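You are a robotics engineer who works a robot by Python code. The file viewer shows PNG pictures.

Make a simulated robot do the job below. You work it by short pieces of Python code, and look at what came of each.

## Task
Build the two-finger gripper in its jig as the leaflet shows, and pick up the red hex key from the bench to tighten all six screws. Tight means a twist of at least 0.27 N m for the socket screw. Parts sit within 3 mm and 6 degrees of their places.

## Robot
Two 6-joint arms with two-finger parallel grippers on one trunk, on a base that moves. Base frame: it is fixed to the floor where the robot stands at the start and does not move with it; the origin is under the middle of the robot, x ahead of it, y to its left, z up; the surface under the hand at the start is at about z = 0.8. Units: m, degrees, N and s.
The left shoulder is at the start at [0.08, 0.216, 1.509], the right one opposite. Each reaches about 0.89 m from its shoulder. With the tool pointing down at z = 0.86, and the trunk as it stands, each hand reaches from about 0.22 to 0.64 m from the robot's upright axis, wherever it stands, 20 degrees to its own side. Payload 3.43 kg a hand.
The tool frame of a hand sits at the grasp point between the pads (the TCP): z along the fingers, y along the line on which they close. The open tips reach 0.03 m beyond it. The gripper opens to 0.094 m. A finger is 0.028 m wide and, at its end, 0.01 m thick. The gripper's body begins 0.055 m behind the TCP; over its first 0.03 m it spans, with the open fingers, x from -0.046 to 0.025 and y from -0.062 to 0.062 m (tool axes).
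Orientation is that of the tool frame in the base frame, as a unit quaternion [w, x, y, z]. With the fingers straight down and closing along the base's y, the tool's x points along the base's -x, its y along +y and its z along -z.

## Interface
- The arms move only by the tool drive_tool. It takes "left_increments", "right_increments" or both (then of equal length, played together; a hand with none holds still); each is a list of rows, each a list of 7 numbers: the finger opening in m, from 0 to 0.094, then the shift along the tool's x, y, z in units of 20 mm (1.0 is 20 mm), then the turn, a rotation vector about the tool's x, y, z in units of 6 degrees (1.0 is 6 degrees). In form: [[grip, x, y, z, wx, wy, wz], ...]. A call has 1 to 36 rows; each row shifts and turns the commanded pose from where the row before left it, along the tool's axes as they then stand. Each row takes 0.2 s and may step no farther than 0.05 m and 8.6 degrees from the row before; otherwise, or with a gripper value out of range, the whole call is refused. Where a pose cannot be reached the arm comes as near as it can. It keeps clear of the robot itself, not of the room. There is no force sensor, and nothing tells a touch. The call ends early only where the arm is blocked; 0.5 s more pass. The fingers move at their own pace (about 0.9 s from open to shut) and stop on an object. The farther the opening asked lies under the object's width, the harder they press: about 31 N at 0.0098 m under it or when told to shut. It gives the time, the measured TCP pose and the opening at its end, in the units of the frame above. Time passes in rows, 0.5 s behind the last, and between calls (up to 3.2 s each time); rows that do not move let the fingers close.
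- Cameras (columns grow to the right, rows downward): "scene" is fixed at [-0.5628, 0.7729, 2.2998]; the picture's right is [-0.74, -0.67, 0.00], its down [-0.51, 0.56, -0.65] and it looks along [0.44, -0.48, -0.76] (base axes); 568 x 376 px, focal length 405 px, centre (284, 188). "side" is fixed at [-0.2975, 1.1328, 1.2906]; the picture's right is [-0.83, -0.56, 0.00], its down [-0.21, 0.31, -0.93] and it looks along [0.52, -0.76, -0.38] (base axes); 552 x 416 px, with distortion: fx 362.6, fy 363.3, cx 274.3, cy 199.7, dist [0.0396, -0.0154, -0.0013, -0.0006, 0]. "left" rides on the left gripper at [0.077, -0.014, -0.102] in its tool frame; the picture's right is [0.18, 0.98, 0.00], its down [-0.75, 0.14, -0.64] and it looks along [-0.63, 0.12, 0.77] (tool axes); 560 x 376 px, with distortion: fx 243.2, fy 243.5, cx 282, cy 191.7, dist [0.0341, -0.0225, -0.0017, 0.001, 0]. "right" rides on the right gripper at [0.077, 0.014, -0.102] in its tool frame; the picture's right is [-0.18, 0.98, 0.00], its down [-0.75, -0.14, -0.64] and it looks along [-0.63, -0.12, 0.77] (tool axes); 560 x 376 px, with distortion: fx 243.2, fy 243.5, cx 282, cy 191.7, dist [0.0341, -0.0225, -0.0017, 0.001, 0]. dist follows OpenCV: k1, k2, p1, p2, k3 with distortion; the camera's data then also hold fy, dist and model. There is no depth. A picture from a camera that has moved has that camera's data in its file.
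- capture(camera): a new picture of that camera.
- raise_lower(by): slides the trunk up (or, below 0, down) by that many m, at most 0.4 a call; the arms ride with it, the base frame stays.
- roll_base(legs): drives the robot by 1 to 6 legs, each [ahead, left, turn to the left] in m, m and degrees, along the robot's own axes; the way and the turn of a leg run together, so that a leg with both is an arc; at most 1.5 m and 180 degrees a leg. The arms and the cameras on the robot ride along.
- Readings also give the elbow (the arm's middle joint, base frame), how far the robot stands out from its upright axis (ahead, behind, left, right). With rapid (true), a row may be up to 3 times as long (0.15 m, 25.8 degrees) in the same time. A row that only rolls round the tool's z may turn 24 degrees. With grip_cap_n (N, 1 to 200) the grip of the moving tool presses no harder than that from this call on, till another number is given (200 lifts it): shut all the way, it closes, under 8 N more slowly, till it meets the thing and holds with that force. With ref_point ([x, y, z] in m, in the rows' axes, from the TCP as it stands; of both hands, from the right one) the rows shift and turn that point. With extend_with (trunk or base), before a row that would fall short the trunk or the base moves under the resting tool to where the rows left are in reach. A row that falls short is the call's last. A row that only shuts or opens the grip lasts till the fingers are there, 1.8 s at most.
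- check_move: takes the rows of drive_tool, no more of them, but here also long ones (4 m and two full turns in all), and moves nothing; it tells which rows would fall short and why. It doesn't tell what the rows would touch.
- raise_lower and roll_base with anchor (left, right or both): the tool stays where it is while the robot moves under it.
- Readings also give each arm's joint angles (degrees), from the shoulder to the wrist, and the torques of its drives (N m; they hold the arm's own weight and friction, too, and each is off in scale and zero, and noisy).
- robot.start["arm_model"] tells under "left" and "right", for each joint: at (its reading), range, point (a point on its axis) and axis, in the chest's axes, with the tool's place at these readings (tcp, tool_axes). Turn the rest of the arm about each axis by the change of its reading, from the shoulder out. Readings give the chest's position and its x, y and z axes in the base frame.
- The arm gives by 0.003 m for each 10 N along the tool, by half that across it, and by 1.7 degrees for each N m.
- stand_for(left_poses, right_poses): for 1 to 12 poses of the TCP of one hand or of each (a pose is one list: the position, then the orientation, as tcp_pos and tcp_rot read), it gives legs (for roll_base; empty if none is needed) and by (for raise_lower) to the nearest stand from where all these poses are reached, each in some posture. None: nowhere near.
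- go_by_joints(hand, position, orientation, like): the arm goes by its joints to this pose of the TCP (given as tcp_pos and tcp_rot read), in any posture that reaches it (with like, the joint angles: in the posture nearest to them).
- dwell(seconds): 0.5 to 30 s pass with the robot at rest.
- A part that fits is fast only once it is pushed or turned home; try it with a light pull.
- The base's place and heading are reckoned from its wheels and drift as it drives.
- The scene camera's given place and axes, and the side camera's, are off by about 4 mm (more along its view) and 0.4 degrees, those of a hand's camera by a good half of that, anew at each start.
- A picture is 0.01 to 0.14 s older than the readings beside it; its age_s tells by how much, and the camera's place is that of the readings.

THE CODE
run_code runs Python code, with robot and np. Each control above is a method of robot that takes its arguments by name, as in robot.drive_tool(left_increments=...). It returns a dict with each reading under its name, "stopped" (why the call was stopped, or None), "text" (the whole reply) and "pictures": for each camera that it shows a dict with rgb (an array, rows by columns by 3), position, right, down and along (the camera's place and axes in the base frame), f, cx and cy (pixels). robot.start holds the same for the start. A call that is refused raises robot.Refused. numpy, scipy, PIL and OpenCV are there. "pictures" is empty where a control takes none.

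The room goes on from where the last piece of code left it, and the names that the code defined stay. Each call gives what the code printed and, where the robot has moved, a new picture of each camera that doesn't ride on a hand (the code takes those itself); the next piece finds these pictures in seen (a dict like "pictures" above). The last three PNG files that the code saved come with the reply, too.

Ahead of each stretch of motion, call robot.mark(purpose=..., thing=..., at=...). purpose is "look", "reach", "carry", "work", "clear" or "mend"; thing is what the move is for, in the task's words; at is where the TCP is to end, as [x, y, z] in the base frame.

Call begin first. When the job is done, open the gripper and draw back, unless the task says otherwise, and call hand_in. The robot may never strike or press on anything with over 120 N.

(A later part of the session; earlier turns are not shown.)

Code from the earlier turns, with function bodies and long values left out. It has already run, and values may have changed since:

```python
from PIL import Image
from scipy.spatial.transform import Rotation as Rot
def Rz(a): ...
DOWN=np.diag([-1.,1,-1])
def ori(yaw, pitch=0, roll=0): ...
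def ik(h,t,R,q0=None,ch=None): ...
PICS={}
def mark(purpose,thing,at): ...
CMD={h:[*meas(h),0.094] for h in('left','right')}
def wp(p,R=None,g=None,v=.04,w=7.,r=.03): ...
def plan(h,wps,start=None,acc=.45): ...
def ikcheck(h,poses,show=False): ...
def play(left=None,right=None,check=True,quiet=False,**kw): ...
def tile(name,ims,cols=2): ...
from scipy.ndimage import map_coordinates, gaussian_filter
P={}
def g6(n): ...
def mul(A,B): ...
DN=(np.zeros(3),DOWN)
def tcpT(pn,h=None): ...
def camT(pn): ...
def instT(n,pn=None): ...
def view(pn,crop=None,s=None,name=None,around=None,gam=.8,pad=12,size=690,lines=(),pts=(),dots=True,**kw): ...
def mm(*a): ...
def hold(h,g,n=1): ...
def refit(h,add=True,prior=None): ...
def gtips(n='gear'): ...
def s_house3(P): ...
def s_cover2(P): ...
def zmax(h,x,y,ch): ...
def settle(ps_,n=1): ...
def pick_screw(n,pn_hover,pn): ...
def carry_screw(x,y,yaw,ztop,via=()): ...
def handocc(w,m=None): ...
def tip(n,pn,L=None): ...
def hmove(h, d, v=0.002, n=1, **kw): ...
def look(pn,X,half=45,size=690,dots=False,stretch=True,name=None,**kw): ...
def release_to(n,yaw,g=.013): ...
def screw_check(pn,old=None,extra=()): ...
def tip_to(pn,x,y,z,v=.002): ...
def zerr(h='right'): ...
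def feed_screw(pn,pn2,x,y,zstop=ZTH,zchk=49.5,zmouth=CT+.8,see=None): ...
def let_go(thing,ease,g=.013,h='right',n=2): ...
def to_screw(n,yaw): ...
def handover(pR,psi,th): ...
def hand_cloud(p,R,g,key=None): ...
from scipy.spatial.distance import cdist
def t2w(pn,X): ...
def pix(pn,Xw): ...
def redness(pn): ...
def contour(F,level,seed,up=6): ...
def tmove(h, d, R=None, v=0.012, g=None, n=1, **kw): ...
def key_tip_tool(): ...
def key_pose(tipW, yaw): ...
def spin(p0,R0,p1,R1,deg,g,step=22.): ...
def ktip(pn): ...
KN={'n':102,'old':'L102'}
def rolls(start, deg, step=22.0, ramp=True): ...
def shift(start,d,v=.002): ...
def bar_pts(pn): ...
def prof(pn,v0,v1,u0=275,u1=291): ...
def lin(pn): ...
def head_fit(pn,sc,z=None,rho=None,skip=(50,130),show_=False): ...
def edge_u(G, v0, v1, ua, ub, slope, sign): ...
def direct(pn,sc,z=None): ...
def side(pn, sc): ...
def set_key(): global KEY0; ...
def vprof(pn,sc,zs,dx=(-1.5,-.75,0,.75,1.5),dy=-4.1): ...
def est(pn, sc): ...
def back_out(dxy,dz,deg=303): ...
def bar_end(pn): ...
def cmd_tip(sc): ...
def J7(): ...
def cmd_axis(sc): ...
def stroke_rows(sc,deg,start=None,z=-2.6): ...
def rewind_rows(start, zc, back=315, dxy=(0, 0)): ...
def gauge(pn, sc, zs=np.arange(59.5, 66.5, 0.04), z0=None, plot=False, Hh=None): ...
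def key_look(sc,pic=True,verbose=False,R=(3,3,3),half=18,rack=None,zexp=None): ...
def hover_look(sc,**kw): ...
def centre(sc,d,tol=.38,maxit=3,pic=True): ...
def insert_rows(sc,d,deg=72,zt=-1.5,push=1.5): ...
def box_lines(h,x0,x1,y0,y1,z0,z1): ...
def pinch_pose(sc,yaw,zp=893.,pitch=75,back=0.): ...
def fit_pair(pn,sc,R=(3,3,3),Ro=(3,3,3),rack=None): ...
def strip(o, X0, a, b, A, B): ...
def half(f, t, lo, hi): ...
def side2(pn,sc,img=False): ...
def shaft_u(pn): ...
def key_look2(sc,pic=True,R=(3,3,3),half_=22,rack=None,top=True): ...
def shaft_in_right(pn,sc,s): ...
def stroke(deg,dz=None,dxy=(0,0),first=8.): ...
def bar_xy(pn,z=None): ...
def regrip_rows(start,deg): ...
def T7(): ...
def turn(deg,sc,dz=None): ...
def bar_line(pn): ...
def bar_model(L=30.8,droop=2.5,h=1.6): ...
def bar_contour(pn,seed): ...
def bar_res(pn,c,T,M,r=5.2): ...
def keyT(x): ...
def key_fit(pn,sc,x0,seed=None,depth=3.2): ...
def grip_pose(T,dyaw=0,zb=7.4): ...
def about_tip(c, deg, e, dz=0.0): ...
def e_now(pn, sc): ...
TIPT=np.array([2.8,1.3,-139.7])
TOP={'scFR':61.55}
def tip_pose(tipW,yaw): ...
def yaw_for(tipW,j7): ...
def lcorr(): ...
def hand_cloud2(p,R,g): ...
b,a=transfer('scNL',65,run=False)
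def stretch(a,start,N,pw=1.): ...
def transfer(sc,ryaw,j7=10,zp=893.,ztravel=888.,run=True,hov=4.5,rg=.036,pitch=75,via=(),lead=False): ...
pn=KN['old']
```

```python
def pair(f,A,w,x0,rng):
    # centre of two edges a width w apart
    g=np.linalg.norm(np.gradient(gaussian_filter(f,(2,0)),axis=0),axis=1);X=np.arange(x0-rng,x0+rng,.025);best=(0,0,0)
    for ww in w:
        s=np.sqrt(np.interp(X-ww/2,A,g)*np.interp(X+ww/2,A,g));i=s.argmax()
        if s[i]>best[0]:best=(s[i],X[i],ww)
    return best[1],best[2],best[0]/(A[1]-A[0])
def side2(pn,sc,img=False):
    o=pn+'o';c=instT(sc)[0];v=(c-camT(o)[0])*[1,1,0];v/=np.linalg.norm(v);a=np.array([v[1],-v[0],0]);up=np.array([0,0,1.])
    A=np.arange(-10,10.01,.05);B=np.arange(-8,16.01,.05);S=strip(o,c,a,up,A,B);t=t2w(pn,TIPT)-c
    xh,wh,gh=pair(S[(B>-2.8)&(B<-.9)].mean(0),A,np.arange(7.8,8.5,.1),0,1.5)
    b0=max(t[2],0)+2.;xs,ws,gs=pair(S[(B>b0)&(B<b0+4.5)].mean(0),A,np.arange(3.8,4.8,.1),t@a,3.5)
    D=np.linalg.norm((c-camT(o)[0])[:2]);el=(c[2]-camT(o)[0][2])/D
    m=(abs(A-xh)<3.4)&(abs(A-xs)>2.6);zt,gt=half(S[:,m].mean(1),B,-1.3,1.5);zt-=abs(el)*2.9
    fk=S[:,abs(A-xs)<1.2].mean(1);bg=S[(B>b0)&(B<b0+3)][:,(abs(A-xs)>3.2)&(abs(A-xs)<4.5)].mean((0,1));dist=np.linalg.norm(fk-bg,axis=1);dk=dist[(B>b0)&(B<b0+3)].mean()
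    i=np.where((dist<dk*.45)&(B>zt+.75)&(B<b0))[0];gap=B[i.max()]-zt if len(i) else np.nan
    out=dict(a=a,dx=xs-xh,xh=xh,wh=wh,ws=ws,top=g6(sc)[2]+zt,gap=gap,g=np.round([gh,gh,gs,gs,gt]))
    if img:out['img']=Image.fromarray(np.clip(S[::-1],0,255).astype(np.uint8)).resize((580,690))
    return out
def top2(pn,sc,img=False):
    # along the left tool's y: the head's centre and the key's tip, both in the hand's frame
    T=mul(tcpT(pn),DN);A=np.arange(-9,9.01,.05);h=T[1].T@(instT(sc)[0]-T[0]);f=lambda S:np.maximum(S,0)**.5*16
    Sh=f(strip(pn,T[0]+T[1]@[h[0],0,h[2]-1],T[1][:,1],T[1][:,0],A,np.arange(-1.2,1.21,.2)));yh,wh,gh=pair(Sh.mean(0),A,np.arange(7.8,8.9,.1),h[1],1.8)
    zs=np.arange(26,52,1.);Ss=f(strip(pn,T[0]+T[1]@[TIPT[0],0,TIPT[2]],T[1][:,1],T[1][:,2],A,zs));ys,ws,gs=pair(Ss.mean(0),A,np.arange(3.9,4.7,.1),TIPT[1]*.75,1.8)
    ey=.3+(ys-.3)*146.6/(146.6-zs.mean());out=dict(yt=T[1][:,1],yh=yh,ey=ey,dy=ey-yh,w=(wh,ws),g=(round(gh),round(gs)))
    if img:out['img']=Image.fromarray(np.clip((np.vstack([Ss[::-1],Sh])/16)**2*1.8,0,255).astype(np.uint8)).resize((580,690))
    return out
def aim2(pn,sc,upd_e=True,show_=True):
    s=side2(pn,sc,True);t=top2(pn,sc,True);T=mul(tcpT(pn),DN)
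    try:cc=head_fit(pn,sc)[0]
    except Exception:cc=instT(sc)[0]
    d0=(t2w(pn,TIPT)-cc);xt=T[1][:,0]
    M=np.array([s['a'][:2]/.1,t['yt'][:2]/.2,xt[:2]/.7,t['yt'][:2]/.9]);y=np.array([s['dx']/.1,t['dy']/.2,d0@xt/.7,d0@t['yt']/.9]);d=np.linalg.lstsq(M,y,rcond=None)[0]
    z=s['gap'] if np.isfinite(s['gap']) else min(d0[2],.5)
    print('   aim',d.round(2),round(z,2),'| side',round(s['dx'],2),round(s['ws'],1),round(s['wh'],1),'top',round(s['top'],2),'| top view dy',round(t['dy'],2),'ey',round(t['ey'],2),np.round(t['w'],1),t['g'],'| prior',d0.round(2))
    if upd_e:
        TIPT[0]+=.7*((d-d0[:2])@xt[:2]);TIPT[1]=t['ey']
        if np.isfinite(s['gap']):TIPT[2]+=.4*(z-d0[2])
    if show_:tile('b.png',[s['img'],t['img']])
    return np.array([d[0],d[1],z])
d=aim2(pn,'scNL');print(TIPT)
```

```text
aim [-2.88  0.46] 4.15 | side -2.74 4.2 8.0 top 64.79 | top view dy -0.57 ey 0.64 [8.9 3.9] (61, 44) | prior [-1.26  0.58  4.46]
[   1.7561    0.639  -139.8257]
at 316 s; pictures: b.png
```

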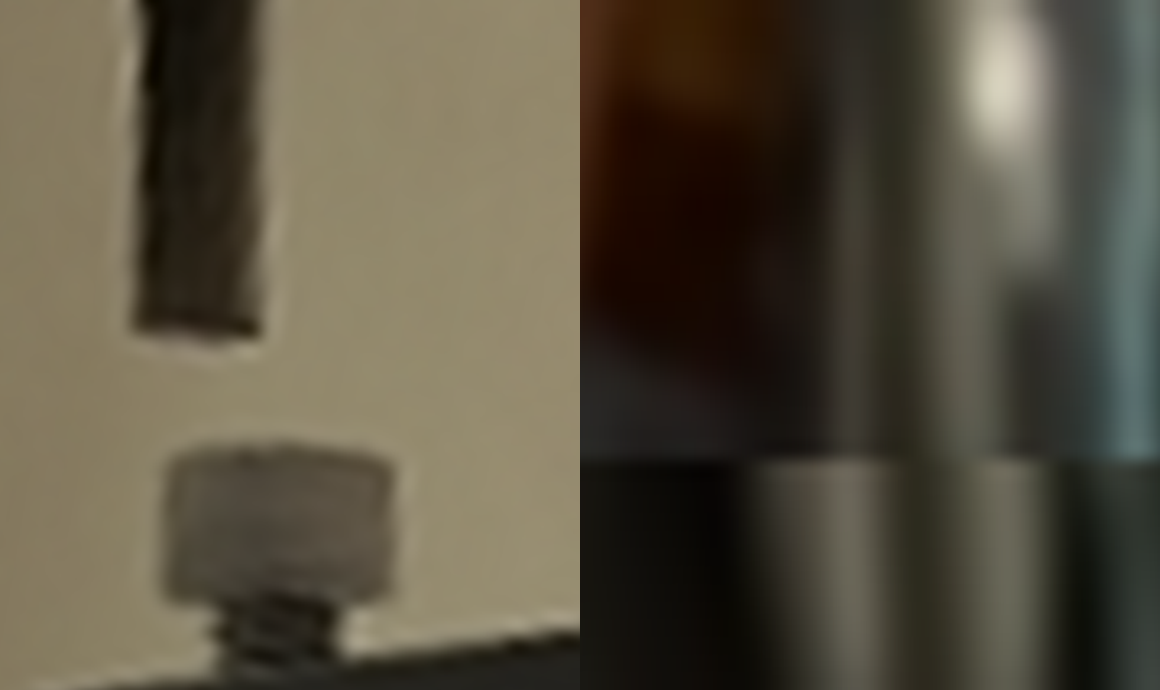

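```python
TIPT[:2]=[1.2,1.1]
hmove('left',[2.62,-.8,-3.0],v=.0009,n=1,quiet=True)
s=key_look2('scNL');pn=KN['old'];d=aim2(pn,'scNL',upd_e=False)
```

```text
L142 direct [-0.03 -0.01  0.62] side {'dx': -0.1, 'xh': -0.15, 'wh': 8.1, 'ws': 4.3, 'top': 64.84, 'gap': nan} tip-cmd [-0.74  0.69 -1.87] cmdtip [ 0.81 -0.03  2.49] J7 10.2 T [ 7.95  7.27 -0.03] w 0.0156 0.036
   aim [-0.51 -0.67] 0.5 | side -0.1 4.3 8.1 top 64.84 | top view dy -0.85 ey 0.16 [8.9 3.9] (73, 43) | prior [-0.03 -0.01  0.62]
at 317 s; pictures: scene, side, a.png, b.png
```

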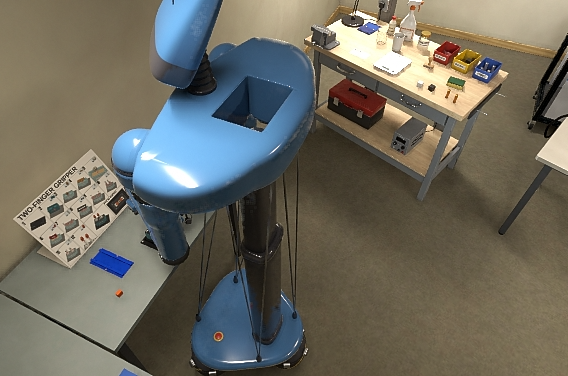

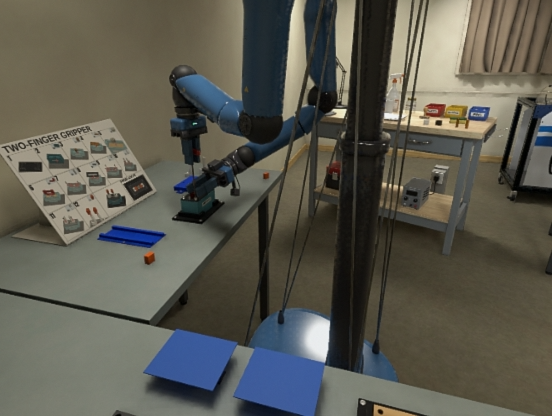

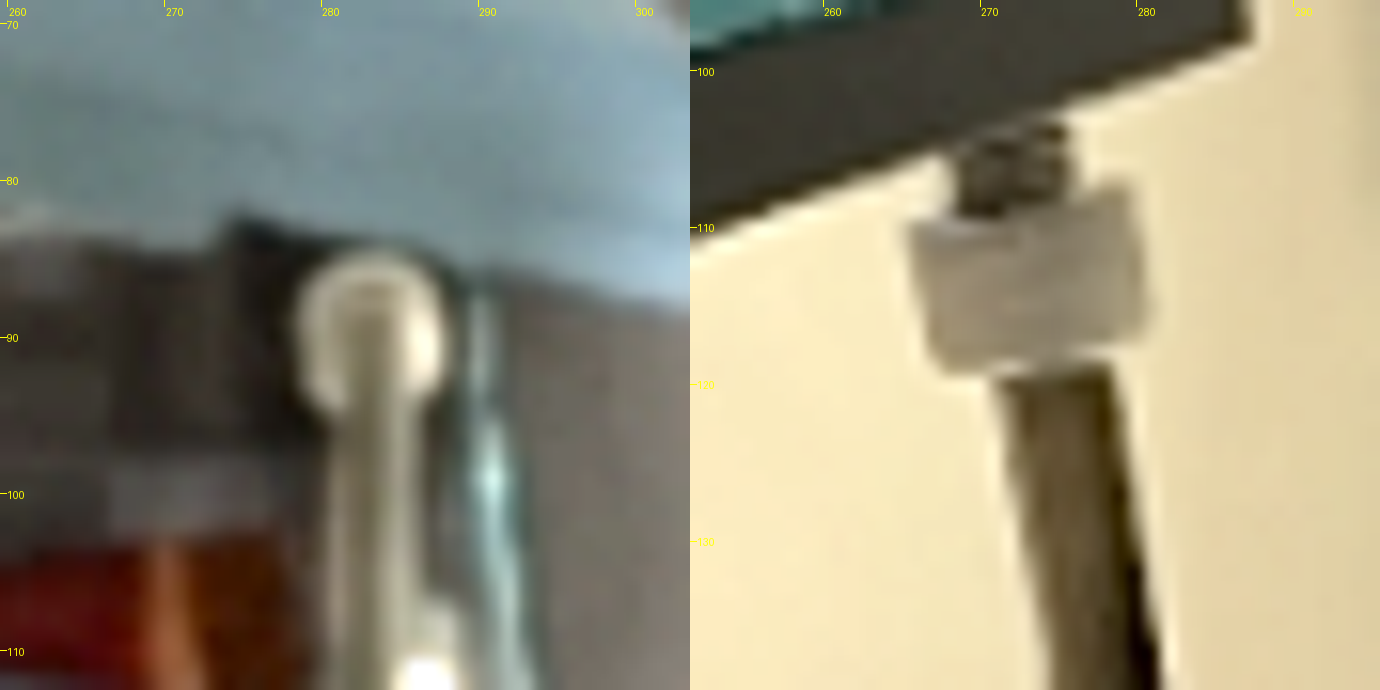

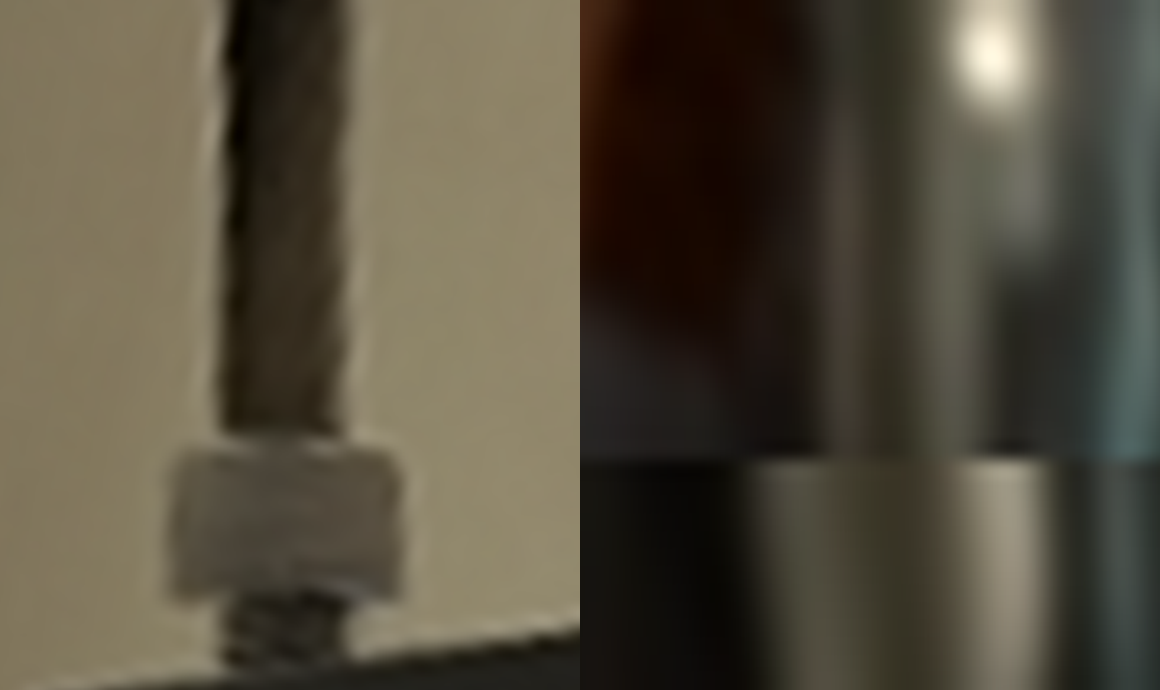

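```python
def search_rows(d,pre=1.2,n1=9,n2=4,push=2.7):
    c=CMD['left'];a=plan('left',[wp(c[0]+mm(-d[0],-d[1],-d[2]-pre),v=.0006)]);e=TIPT[:2]
    for i in range(n1):a.append(about_tip(a[-1],8,e,-.5/n1))
    for i in range(n2):a.append(about_tip(a[-1],8,e,-push/n2))
    return a
play(left=search_rows([-.1,.05,.5]),quiet=True);TOP['scNL']=64.82
s=key_look2('scNL');pn=KN['old'];print(e_now(pn,'scNL').round(2),shaft_in_right(pn,'scNL',s))
```

```text
L143 direct [ 2.86 -0.48 -0.64] side {'dx': 2.85, 'xh': -0.2, 'wh': 8.1, 'ws': 3.9, 'top': 64.89, 'gap': nan} tip-cmd [1.3  0.14 1.76] cmdtip [ 1.   -0.68 -2.4 ] J7 -94.6 T [ 4.91  4.45 -0.05] w 0.0156 0.036
[   2.38   -1.55 -142.17] (array([ 4.1665, -1.8189, 22.3719]), array([-0.9651,  0.0021, -0.2619]))
at 321 s; pictures: scene, side, a.png
```

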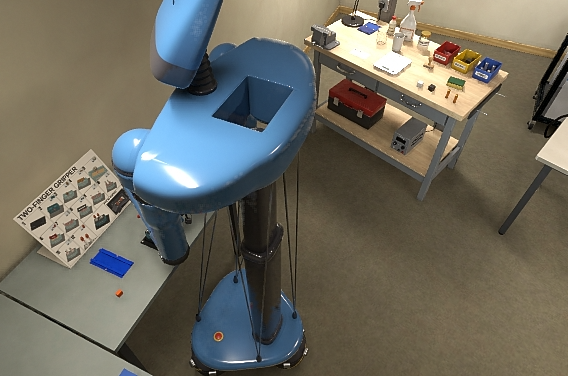

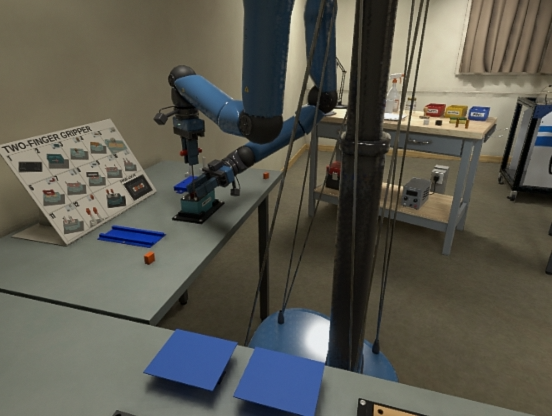

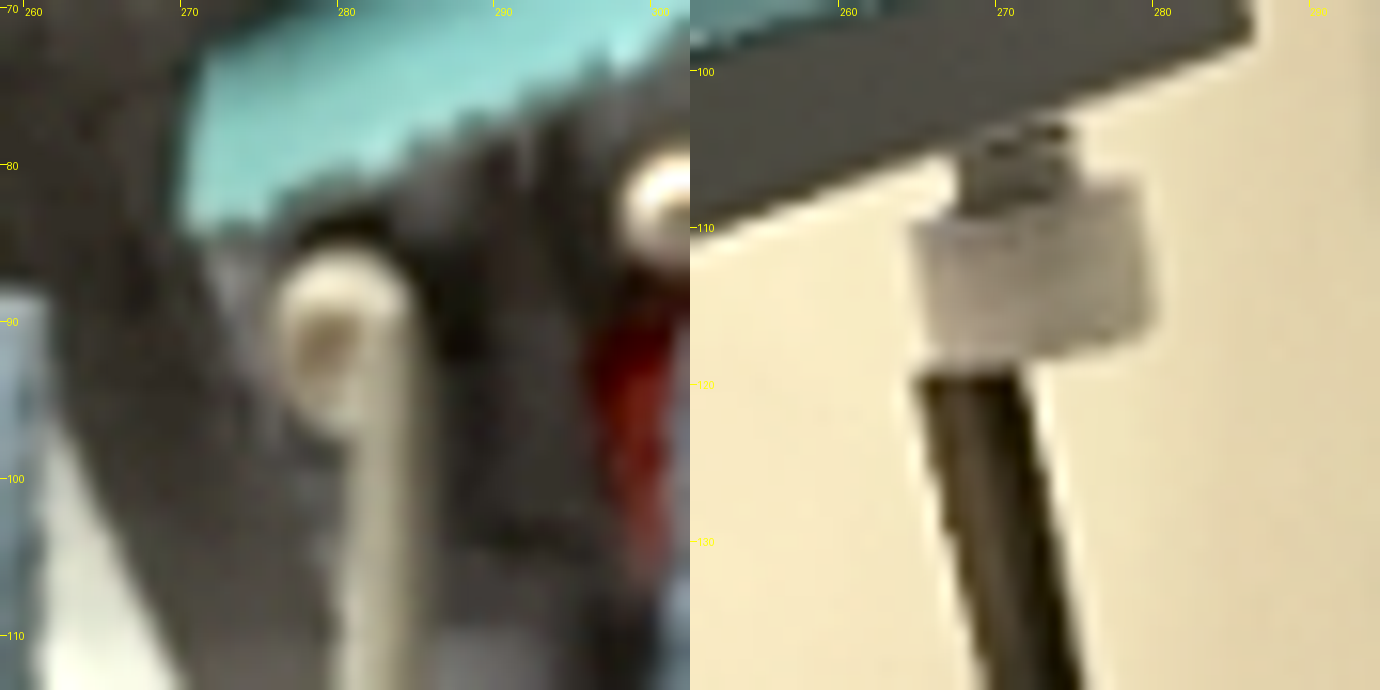

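```python
def about_tip_rows(c,deg,e):
    # long turn: pure rolls, then the shift that keeps the tip in place is made by the caller
    return rolls(c,deg,step=23.5)
def socket_in_right(pn,sc,s):
    o=pn+'o';T=tcpT(o);c=instT(sc)[0]+s['a']*s['xh'];X=np.array([c[0],c[1],T[0][2]+T[1][2]@[4,0,23]]);return T[1].T@(X-T[0])
yo=socket_in_right(pn,'scNL',s)[1];print(yo)
c=CMD['left'];back=150.;end=about_tip(c,-back,TIPT[:2]);dxy=(end[0]-c[0])*1e3
a=plan('left',[wp(c[0]+mm(dxy[0],dxy[1],6.3),v=.002)]);a+=rolls(a[-1],-back,step=23.5);a+=plan('left',[wp(a[-1][0]+mm(0,0,-1.2),v=.0007)],start=a[-1])
cr=CMD['right'];b=plan('right',[wp(cr[0]+cr[1]@mm(0,yo,0),v=.0004)])
play(left=settle(a),right=b,quiet=True);KN['obs_same']=False
s=key_look2('scNL');pn=KN['old'];d=aim2(pn,'scNL',upd_e=False);print(socket_in_right(pn,'scNL',s))
```

```text
1.010702661884194
L144 direct [ 0.66 -1.54  0.07] side {'dx': 1.36, 'xh': -0.3, 'wh': 8.2, 'ws': 4.5, 'top': 64.91, 'gap': nan} tip-cmd [-0.43 -0.47 -2.57] cmdtip [ 0.87 -0.51  2.65] J7 56.3 T [ 8.14  7.22 -0.07] w 0.0156 0.036
   aim [1.82 0.51] 0.07 | side 1.36 4.5 8.2 top 64.91 | top view dy -0.04 ey 2.54 [8.9 4.7] (40, 20) | prior [ 0.66 -1.54  0.07]
[ 4.158   0.39   22.4239]
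at 324 s; pictures: scene, side, a.png, b.png
```

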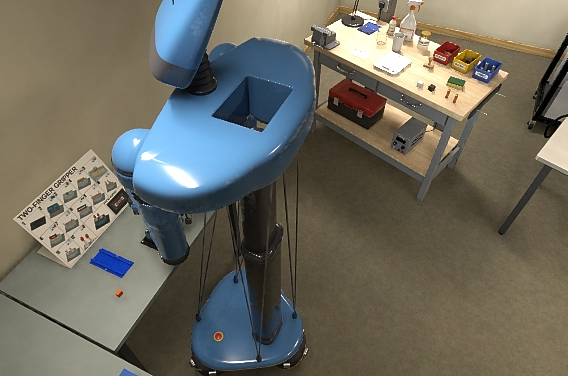

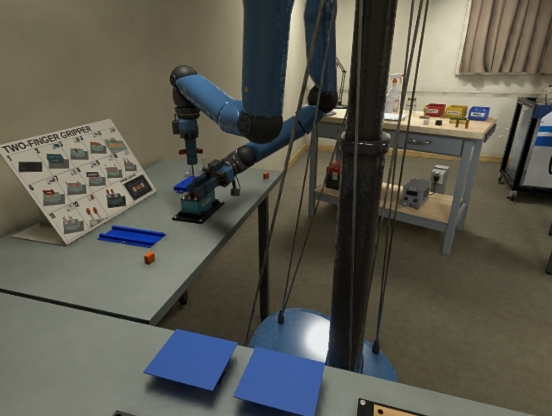

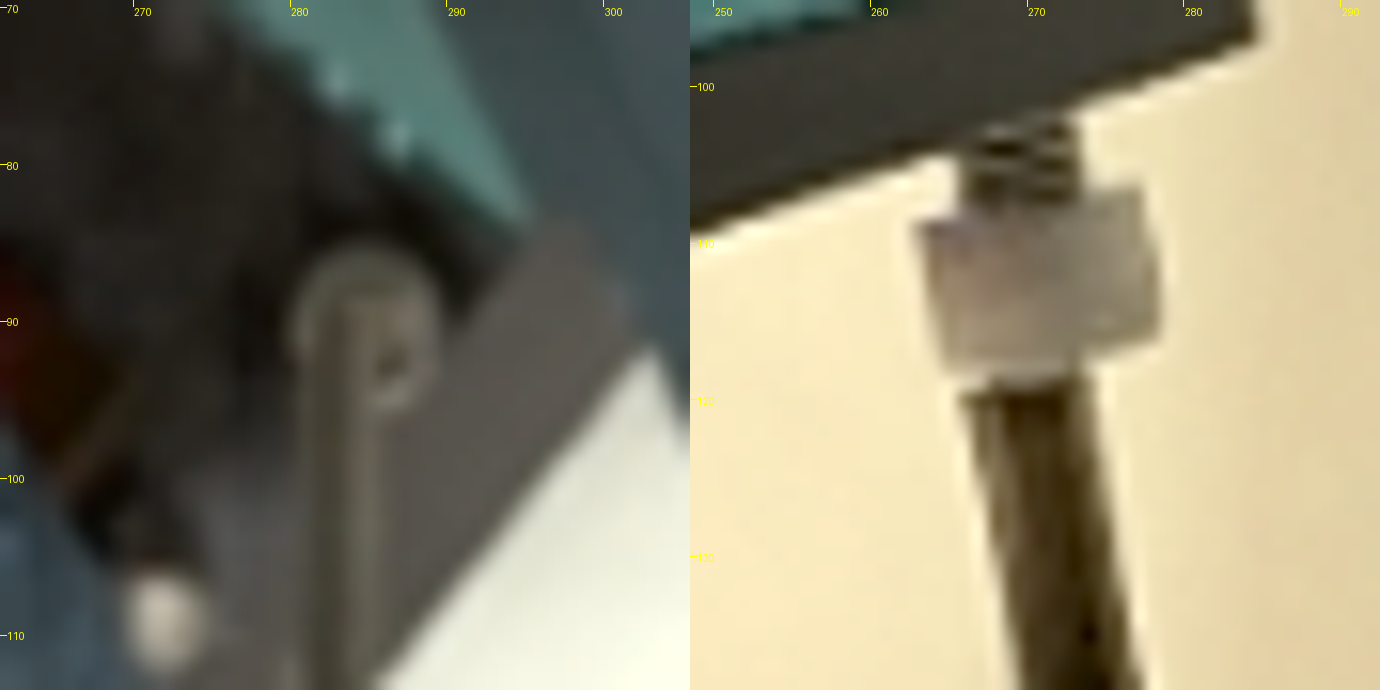

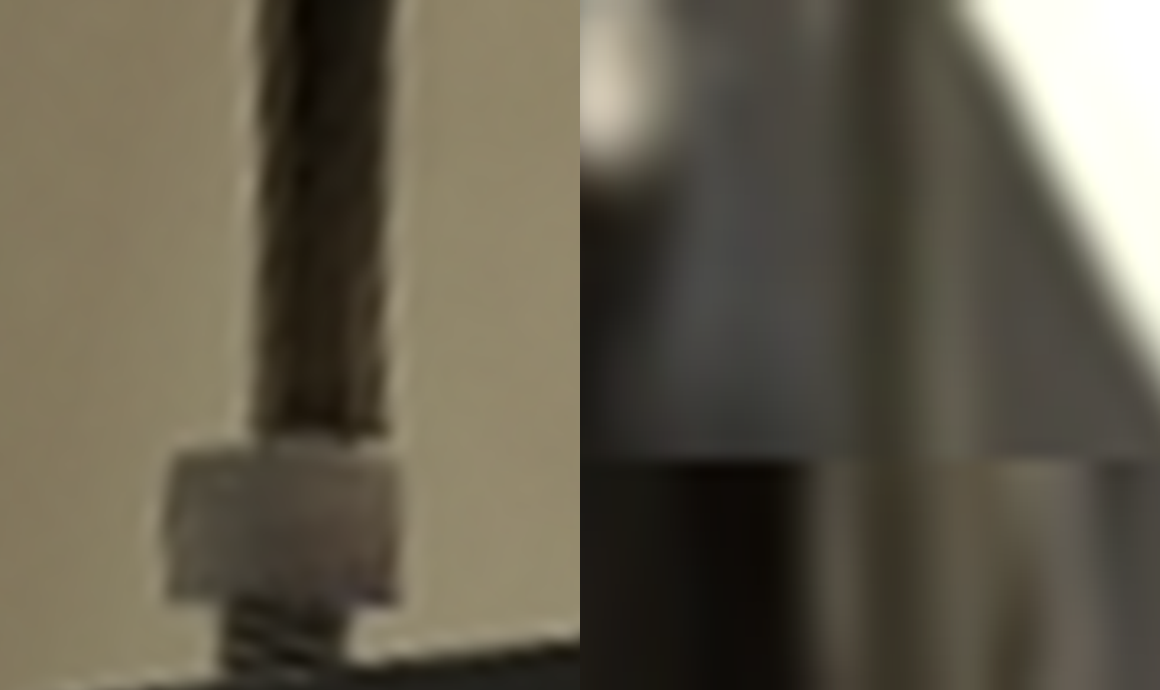

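```python
cr=CMD['right'];pr2=cr[0]+cr[1]@mm(0,.5,0)
a=settle(plan('left',[wp(CMD['left'][0]+mm(-.62,1.4,.5),v=.0005)]),2)
b=[[cr[0]+(pr2-cr[0])*min(1,(i+1)/2),cr[1],.012 if i<len(a)-3 else .0033] for i in range(len(a))]
play(left=a,right=b,quiet=True);KN['obs_same']=True
s=key_look2('scNL');pn=KN['old'];print(socket_in_right(pn,'scNL',s),(t2w(pn,TIPT)-instT('scNL')[0]).round(2))
```

```text
L145 direct [0.24 0.77 1.  ] side {'dx': 0.25, 'xh': -0.25, 'wh': 8.3, 'ws': 4.5, 'top': 64.68, 'gap': 1.78} tip-cmd [ 0.12  0.08 -2.39] cmdtip [0.34 1.26 3.38] J7 56.0 T [ 7.65  6.9  -0.06] w 0.0156 0.0043
[ 4.0035  0.4844 22.9915] [0.46 1.33 1.  ]
at 328 s; pictures: scene, side, a.png
```

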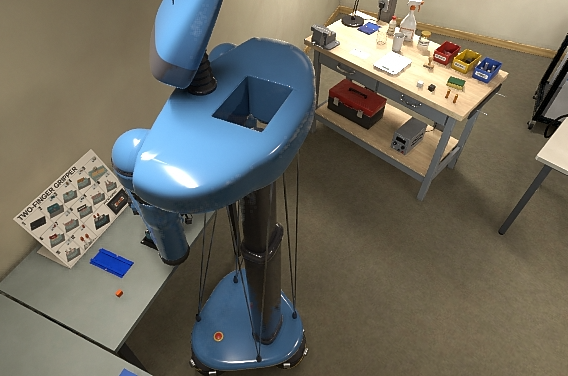

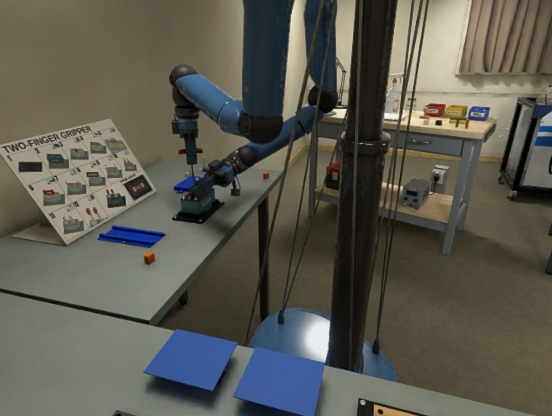

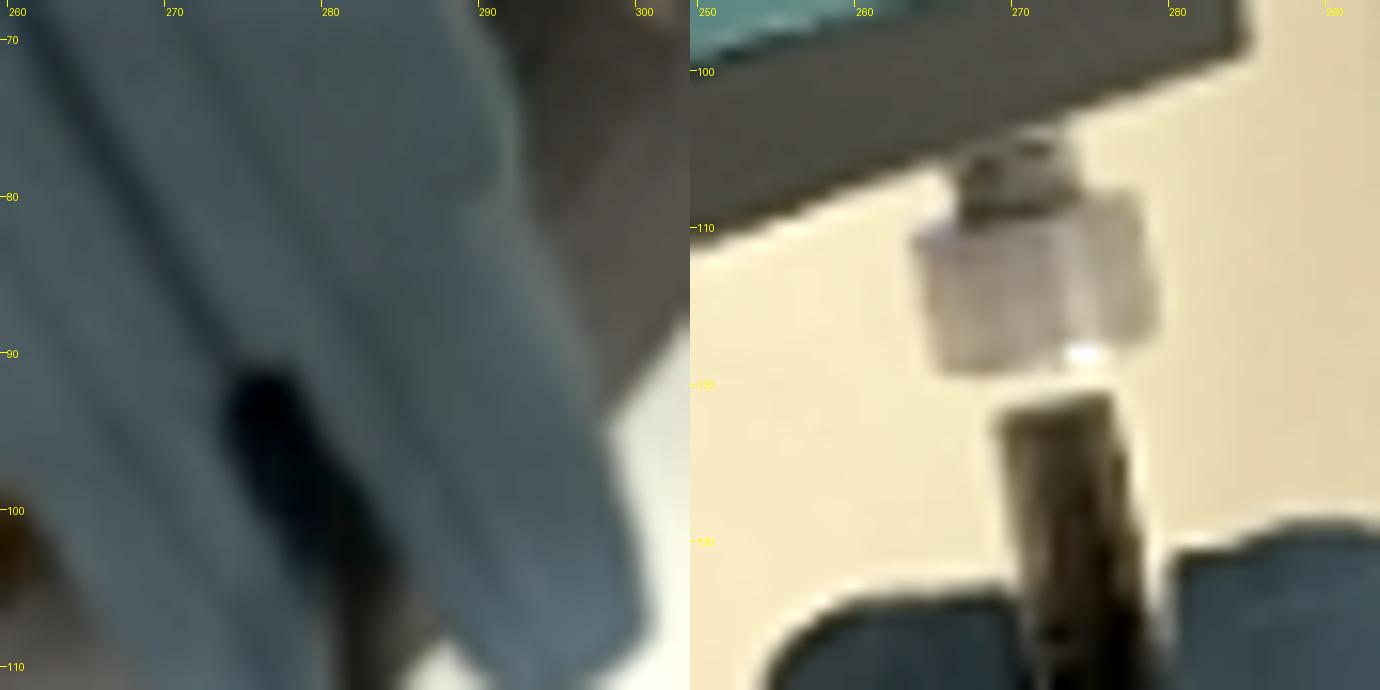

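```python
def guided_rows(gap,b0,bdir,span=.9,pre=1.3,n0=4,n1=11,n2=3):
    # b0: the tip's present offset along the slot
    c=CMD['left'];a=[c];e=TIPT[:2];B=np.array([bdir[0],bdir[1],0.]);sg=1 if b0>=0 else -1
    def step(db,dz):
        q=about_tip(a[-1],8,e,dz);q[0]=q[0]+mm(B*db);a.append(q)
    for i in range(n0):step((sg*span-b0)/n0,-(gap+pre)/n0)
    for i in range(n1):step(-sg*2*span/n1,-.5/n1)
    for i in range(n2):step(sg*span/n2,-.9/n2)
    return a[1:]
bd=CMD['right'][1][:2,2];bd=bd/np.linalg.norm(bd)
cr=CMD['right'];b=[[cr[0]+cr[1]@mm(0,.35,0),cr[1],cr[2]]]
play(left=guided_rows(1.6,1.0,bd),right=b,quiet=True)
s=key_look2('scNL');pn=KN['old'];print(socket_in_right(pn,'scNL',s),(t2w(pn,TIPT)-instT('scNL')[0]).round(2))
```

```text
L146 direct [ 0.57  0.26 -1.13] side {'dx': -0.39, 'xh': -0.3, 'wh': 8.1, 'ws': 4.0, 'top': 64.73, 'gap': nan} tip-cmd [ 0.06  0.06 -0.17] cmdtip [-0.07 -0.15 -0.97] J7 -88.6 T [ 5.52  5.31 -0.12] w 0.0156 0.004
[ 3.8602 -0.6191 23.5182] [-0.01 -0.09 -1.13]
at 331 s; pictures: scene, side, a.png
```

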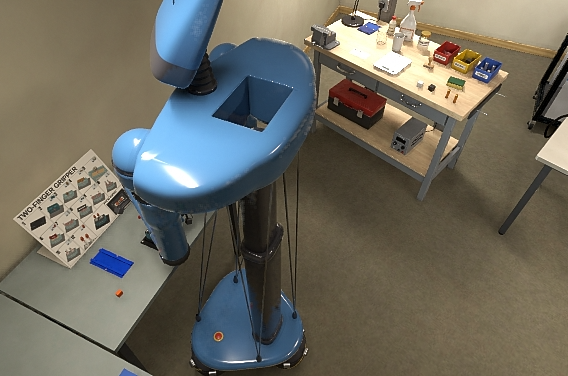

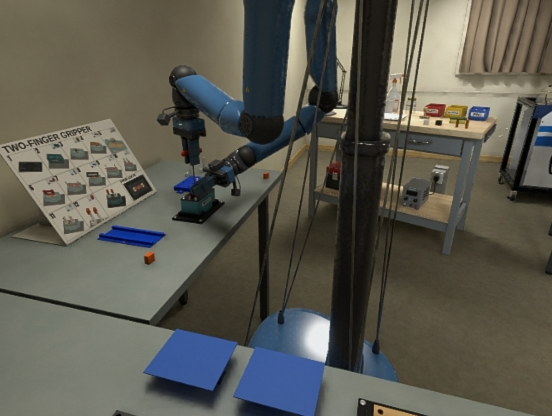

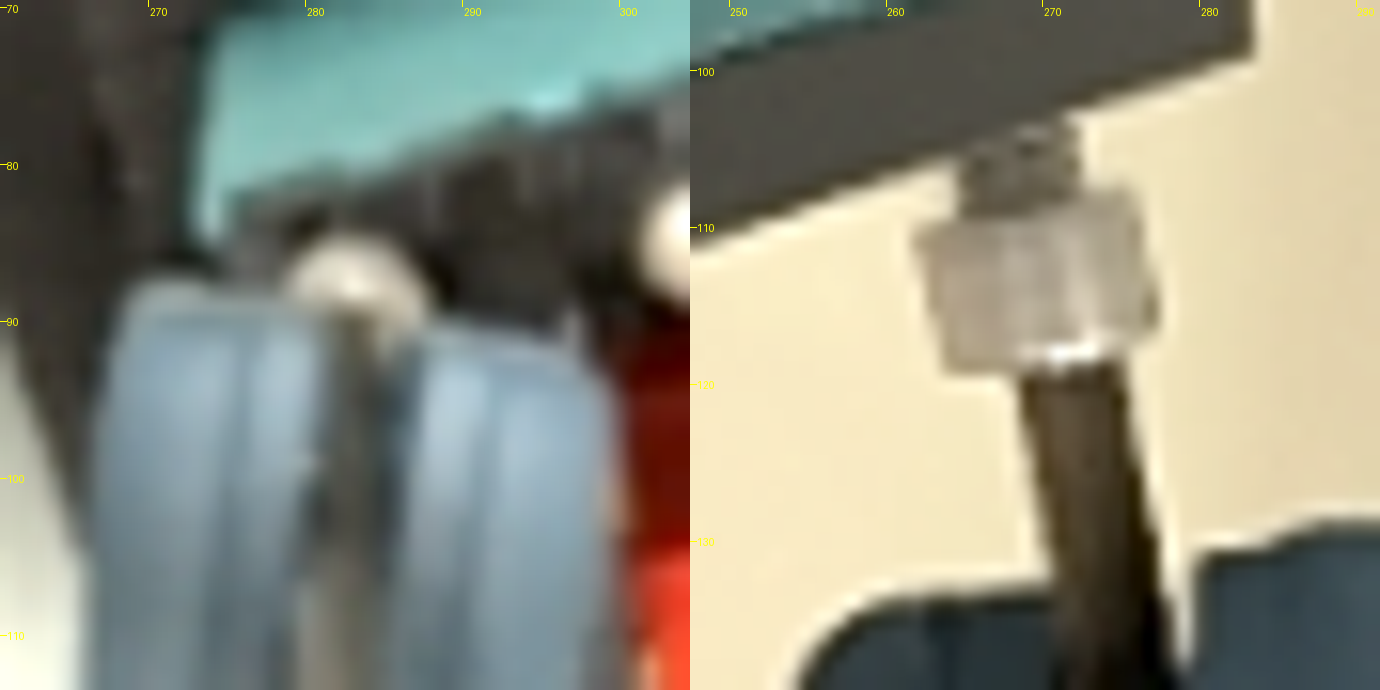

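```python
a=[CMD['left']]*2
for i in range(9):a.append(about_tip(a[-1],8,TIPT[:2],0))
cr=CMD['right'];b=[[cr[0]+cr[1]@mm(0,-.3,0),cr[1],.009]]
play(left=a,right=b,quiet=True)
s=key_look2('scNL');pn=KN['old'];print(socket_in_right(pn,'scNL',s),(t2w(pn,TIPT)-instT('scNL')[0]).round(2))
```

```text
L147 direct [-0.6   0.1  -0.59] side {'dx': -0.51, 'xh': -0.2, 'wh': 8.1, 'ws': 4.0, 'top': 64.82, 'gap': nan} tip-cmd [-0.05 -0.31  0.48] cmdtip [-0.56  0.4  -1.07] J7 -160.2 T [ 6.13  6.14 -0.03] w 0.0156 0.0093
[ 4.1122 -1.1272 22.5911] [-0.6   0.1  -0.59]
at 334 s; pictures: scene, side, a.png
```

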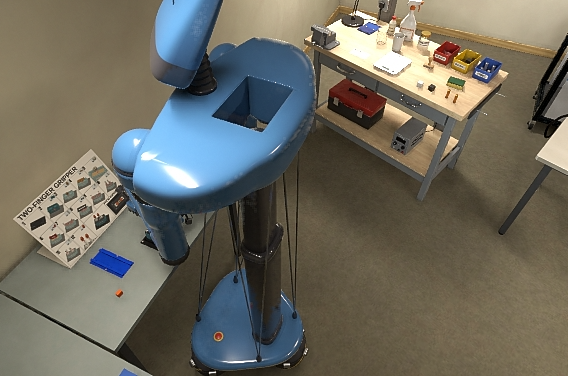

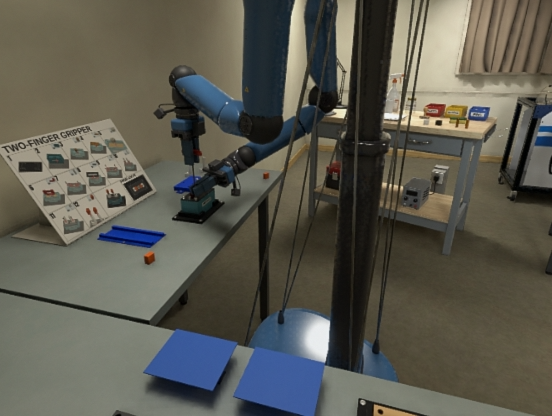

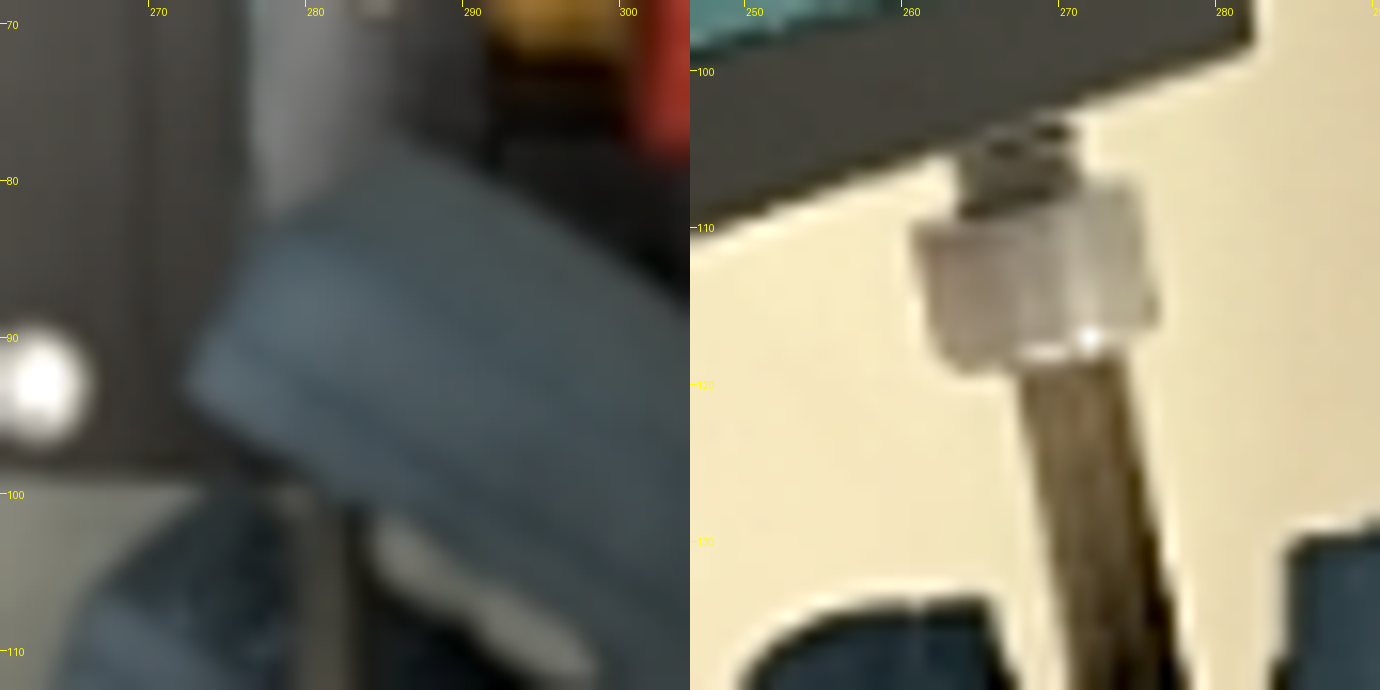

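```python
def tip_of(c): return c[0]*1e3+c[1]@DOWN@TIPT
def lean(c,u,deg):
    M=Rot.from_rotvec(np.radians(deg)*np.array([-u[1],u[0],0])).as_matrix();t=tip_of(c)/1e3;return [t+M@(c[0]-t),M@c[1],c[2]]
def spin_key(c,deg,d=(0,0,0)):
    t=tip_of(c);R=c[1]@Rz(deg);return [(t+np.array(d,float)-R@DOWN@TIPT)/1e3,R,c[2]]
c=CMD['left'];back=260;end=spin_key(c,-back);dxy=(end[0]-c[0])*1e3;UD=bd.copy()
a=plan('left',[wp(c[0]+mm(dxy[0],dxy[1],5.6),v=.002)]);a+=rolls(a[-1],-back,step=23.7)
q=lean(a[-1],UD,6.5);q[0]=q[0]+mm(-.7*UD[0]+.3,-.7*UD[1]-.2,-.8)
print(ik('left',q[0],q[1],[-27,5,0,100,0,-107,100])[0].round(1))
a+=plan('left',[wp(q[0],q[1],v=.006,w=2.5)],start=a[-1])
play(left=settle(a),right=hold('right',.034,1),quiet=True)
s=key_look2('scNL');pn=KN['old'];print((t2w(pn,TIPT)-instT('scNL')[0]).round(2),s['a'])
```

```text
[ -23.6   -1.7    0.   111.7    6.9 -110.1   95.7]
L148 direct [-0.54 -2.25  1.84] side {'dx': 2.01, 'xh': -0.25, 'wh': 8.1, 'ws': 4.4, 'top': 64.74, 'gap': 3.12} tip-cmd [-0.12 -0.38 -1.99] cmdtip [-0.08 -0.81  3.84] J7 95.9 T [ 7.31  6.77 -0.04] w 0.0156 0.0339
[-0.2  -1.19  1.84] [ 0.8497 -0.5272  0.    ]
at 339 s; pictures: scene, side, a.png
```

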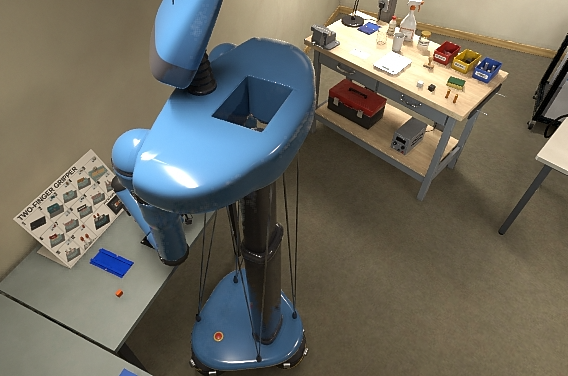

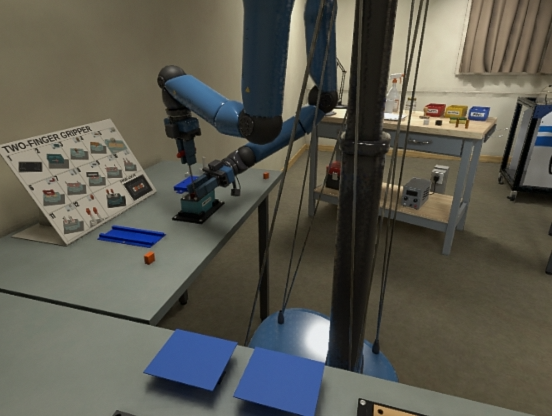

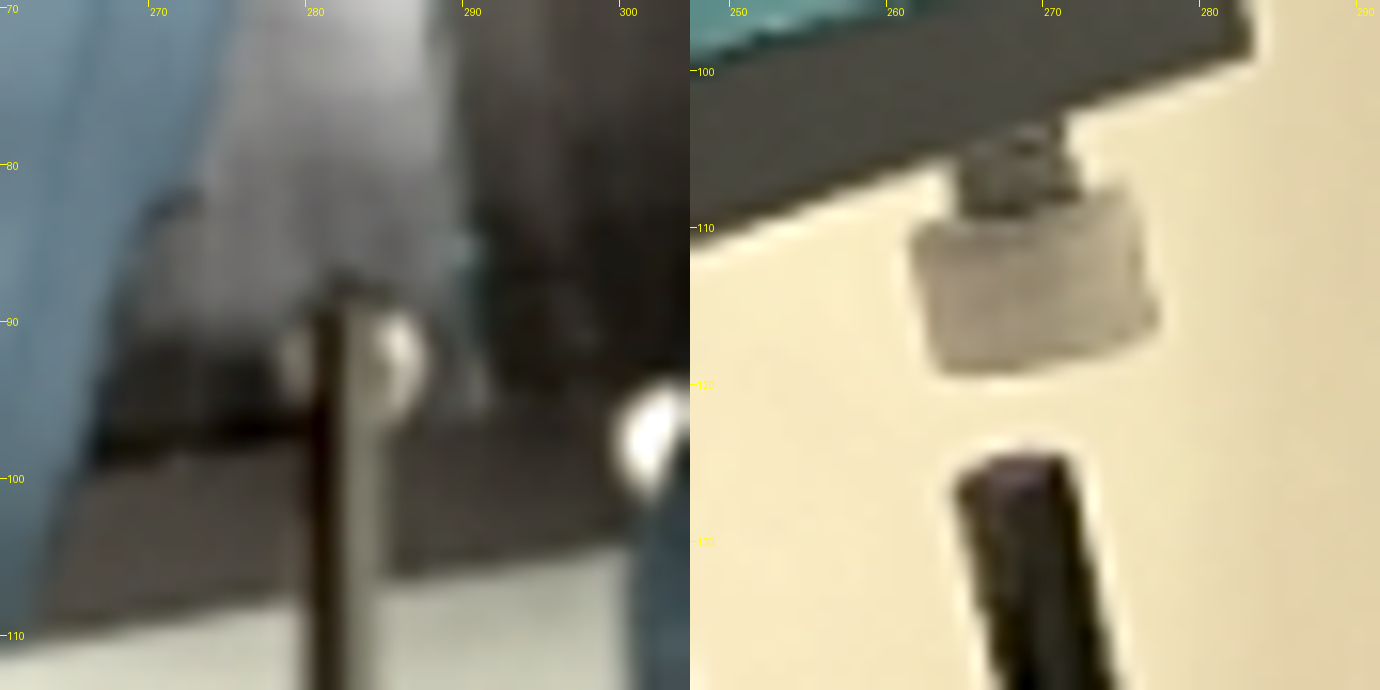

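```python
TIPT[1]=-.1;A_=s['a'][:2];B_=np.array([-A_[1],A_[0]]);print(B_,UD)
d=-1.9*A_+1.35*B_
play(left=settle(plan('left',[wp(CMD['left'][0]+mm(d[0],d[1],-1.9),v=.0008)])),quiet=True)
s=key_look2('scNL');pn=KN['old'];print('along a,b',s['dd'][:2]@A_,s['dd'][:2]@B_)
```

```text
[0.5272 0.8497] [0.4225 0.9064]
L149 direct [ 0.51 -0.78 -0.03] side {'dx': 0.38, 'xh': -0.25, 'wh': 8.2, 'ws': 4.2, 'top': 64.6, 'gap': nan} tip-cmd [ 0.01 -0.68 -2.11] cmdtip [0.1  1.1  2.08] J7 95.6 T [7.54 7.26 0.01] w 0.0156 0.0339
along a,b 0.8455970268370779 -0.3920842137482513
at 340 s; pictures: scene, side, a.png
```

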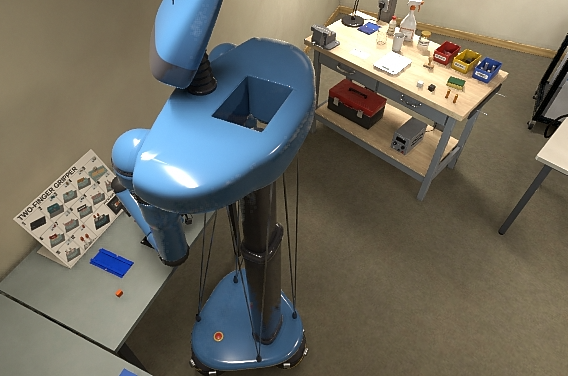

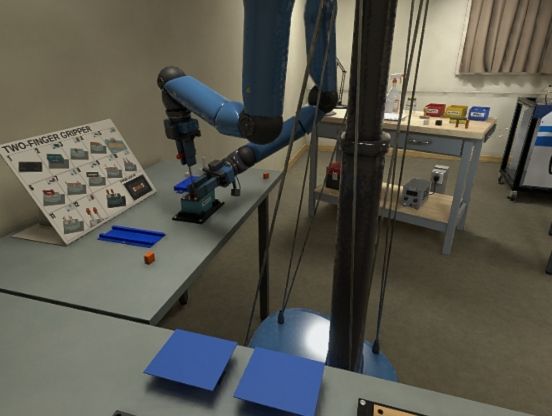

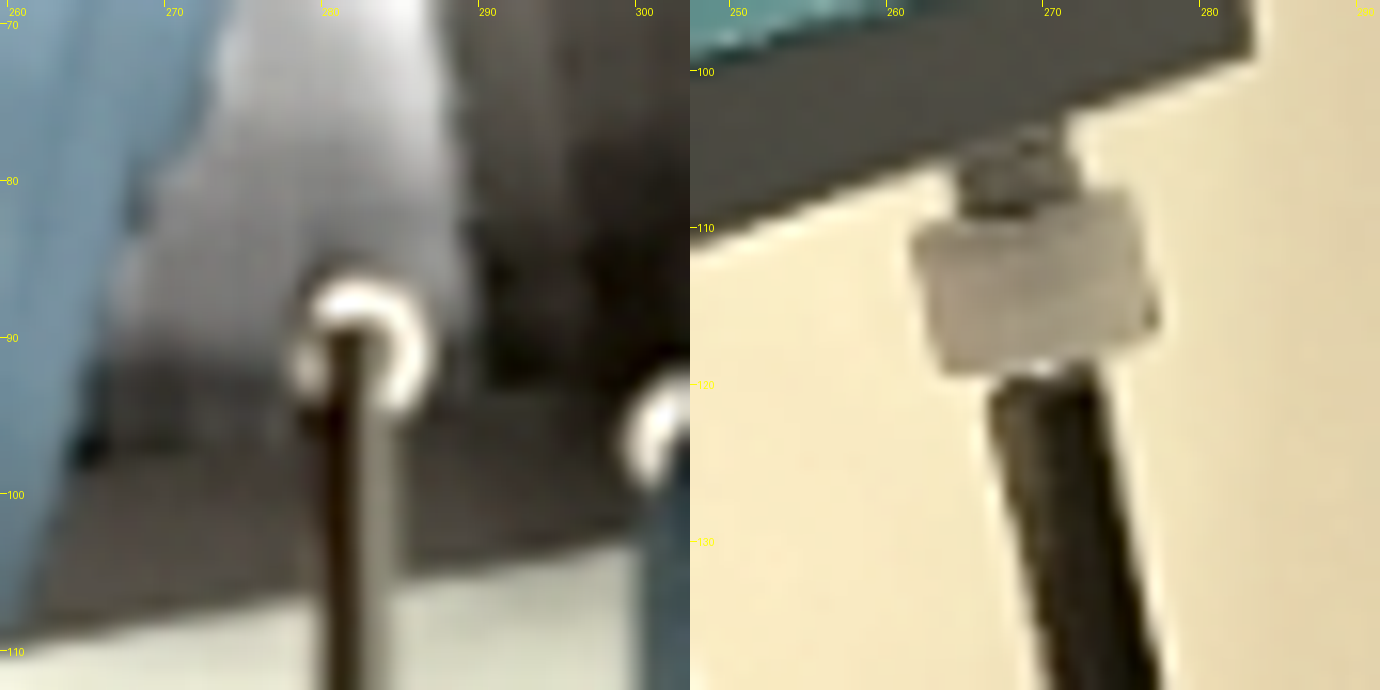

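```python
def tilt_search(da,db,gap,A_,B_,n=13,to=1.0,pre=1.4):
    c=CMD['left'];d=-da*A_+min(0,-.5-db)*B_;db=min(db,-.5)
    a=plan('left',[wp(c[0]+mm(d[0],d[1],-gap-pre),v=.0007)]);w=np.r_[np.ones(7),np.zeros(n-7)]/7*(to-db)
    for i in range(n):a.append(spin_key(a[-1],8,[w[i]*B_[0],w[i]*B_[1],-.05 if i<n-4 else -.3]))
    return a
play(left=tilt_search(.35,-.55,.4,A_,B_),quiet=True)
s=key_look2('scNL');pn=KN['old'];print('along a,b',s['dd'][:2]@A_,s['dd'][:2]@B_)
```

```text
L150 direct [-0.66  2.61 -1.22] side {'dx': -2.3, 'xh': -0.25, 'wh': 8.2, 'ws': 4.5, 'top': 64.67, 'gap': nan} tip-cmd [-0.98  0.87  0.25] cmdtip [ 0.88  2.75 -1.46] J7 -9.1 T [5.43 5.61 0.01] w 0.0156 0.0339
along a,b -1.939621038945465 1.870219139045027
at 343 s; pictures: scene, side, a.png
```

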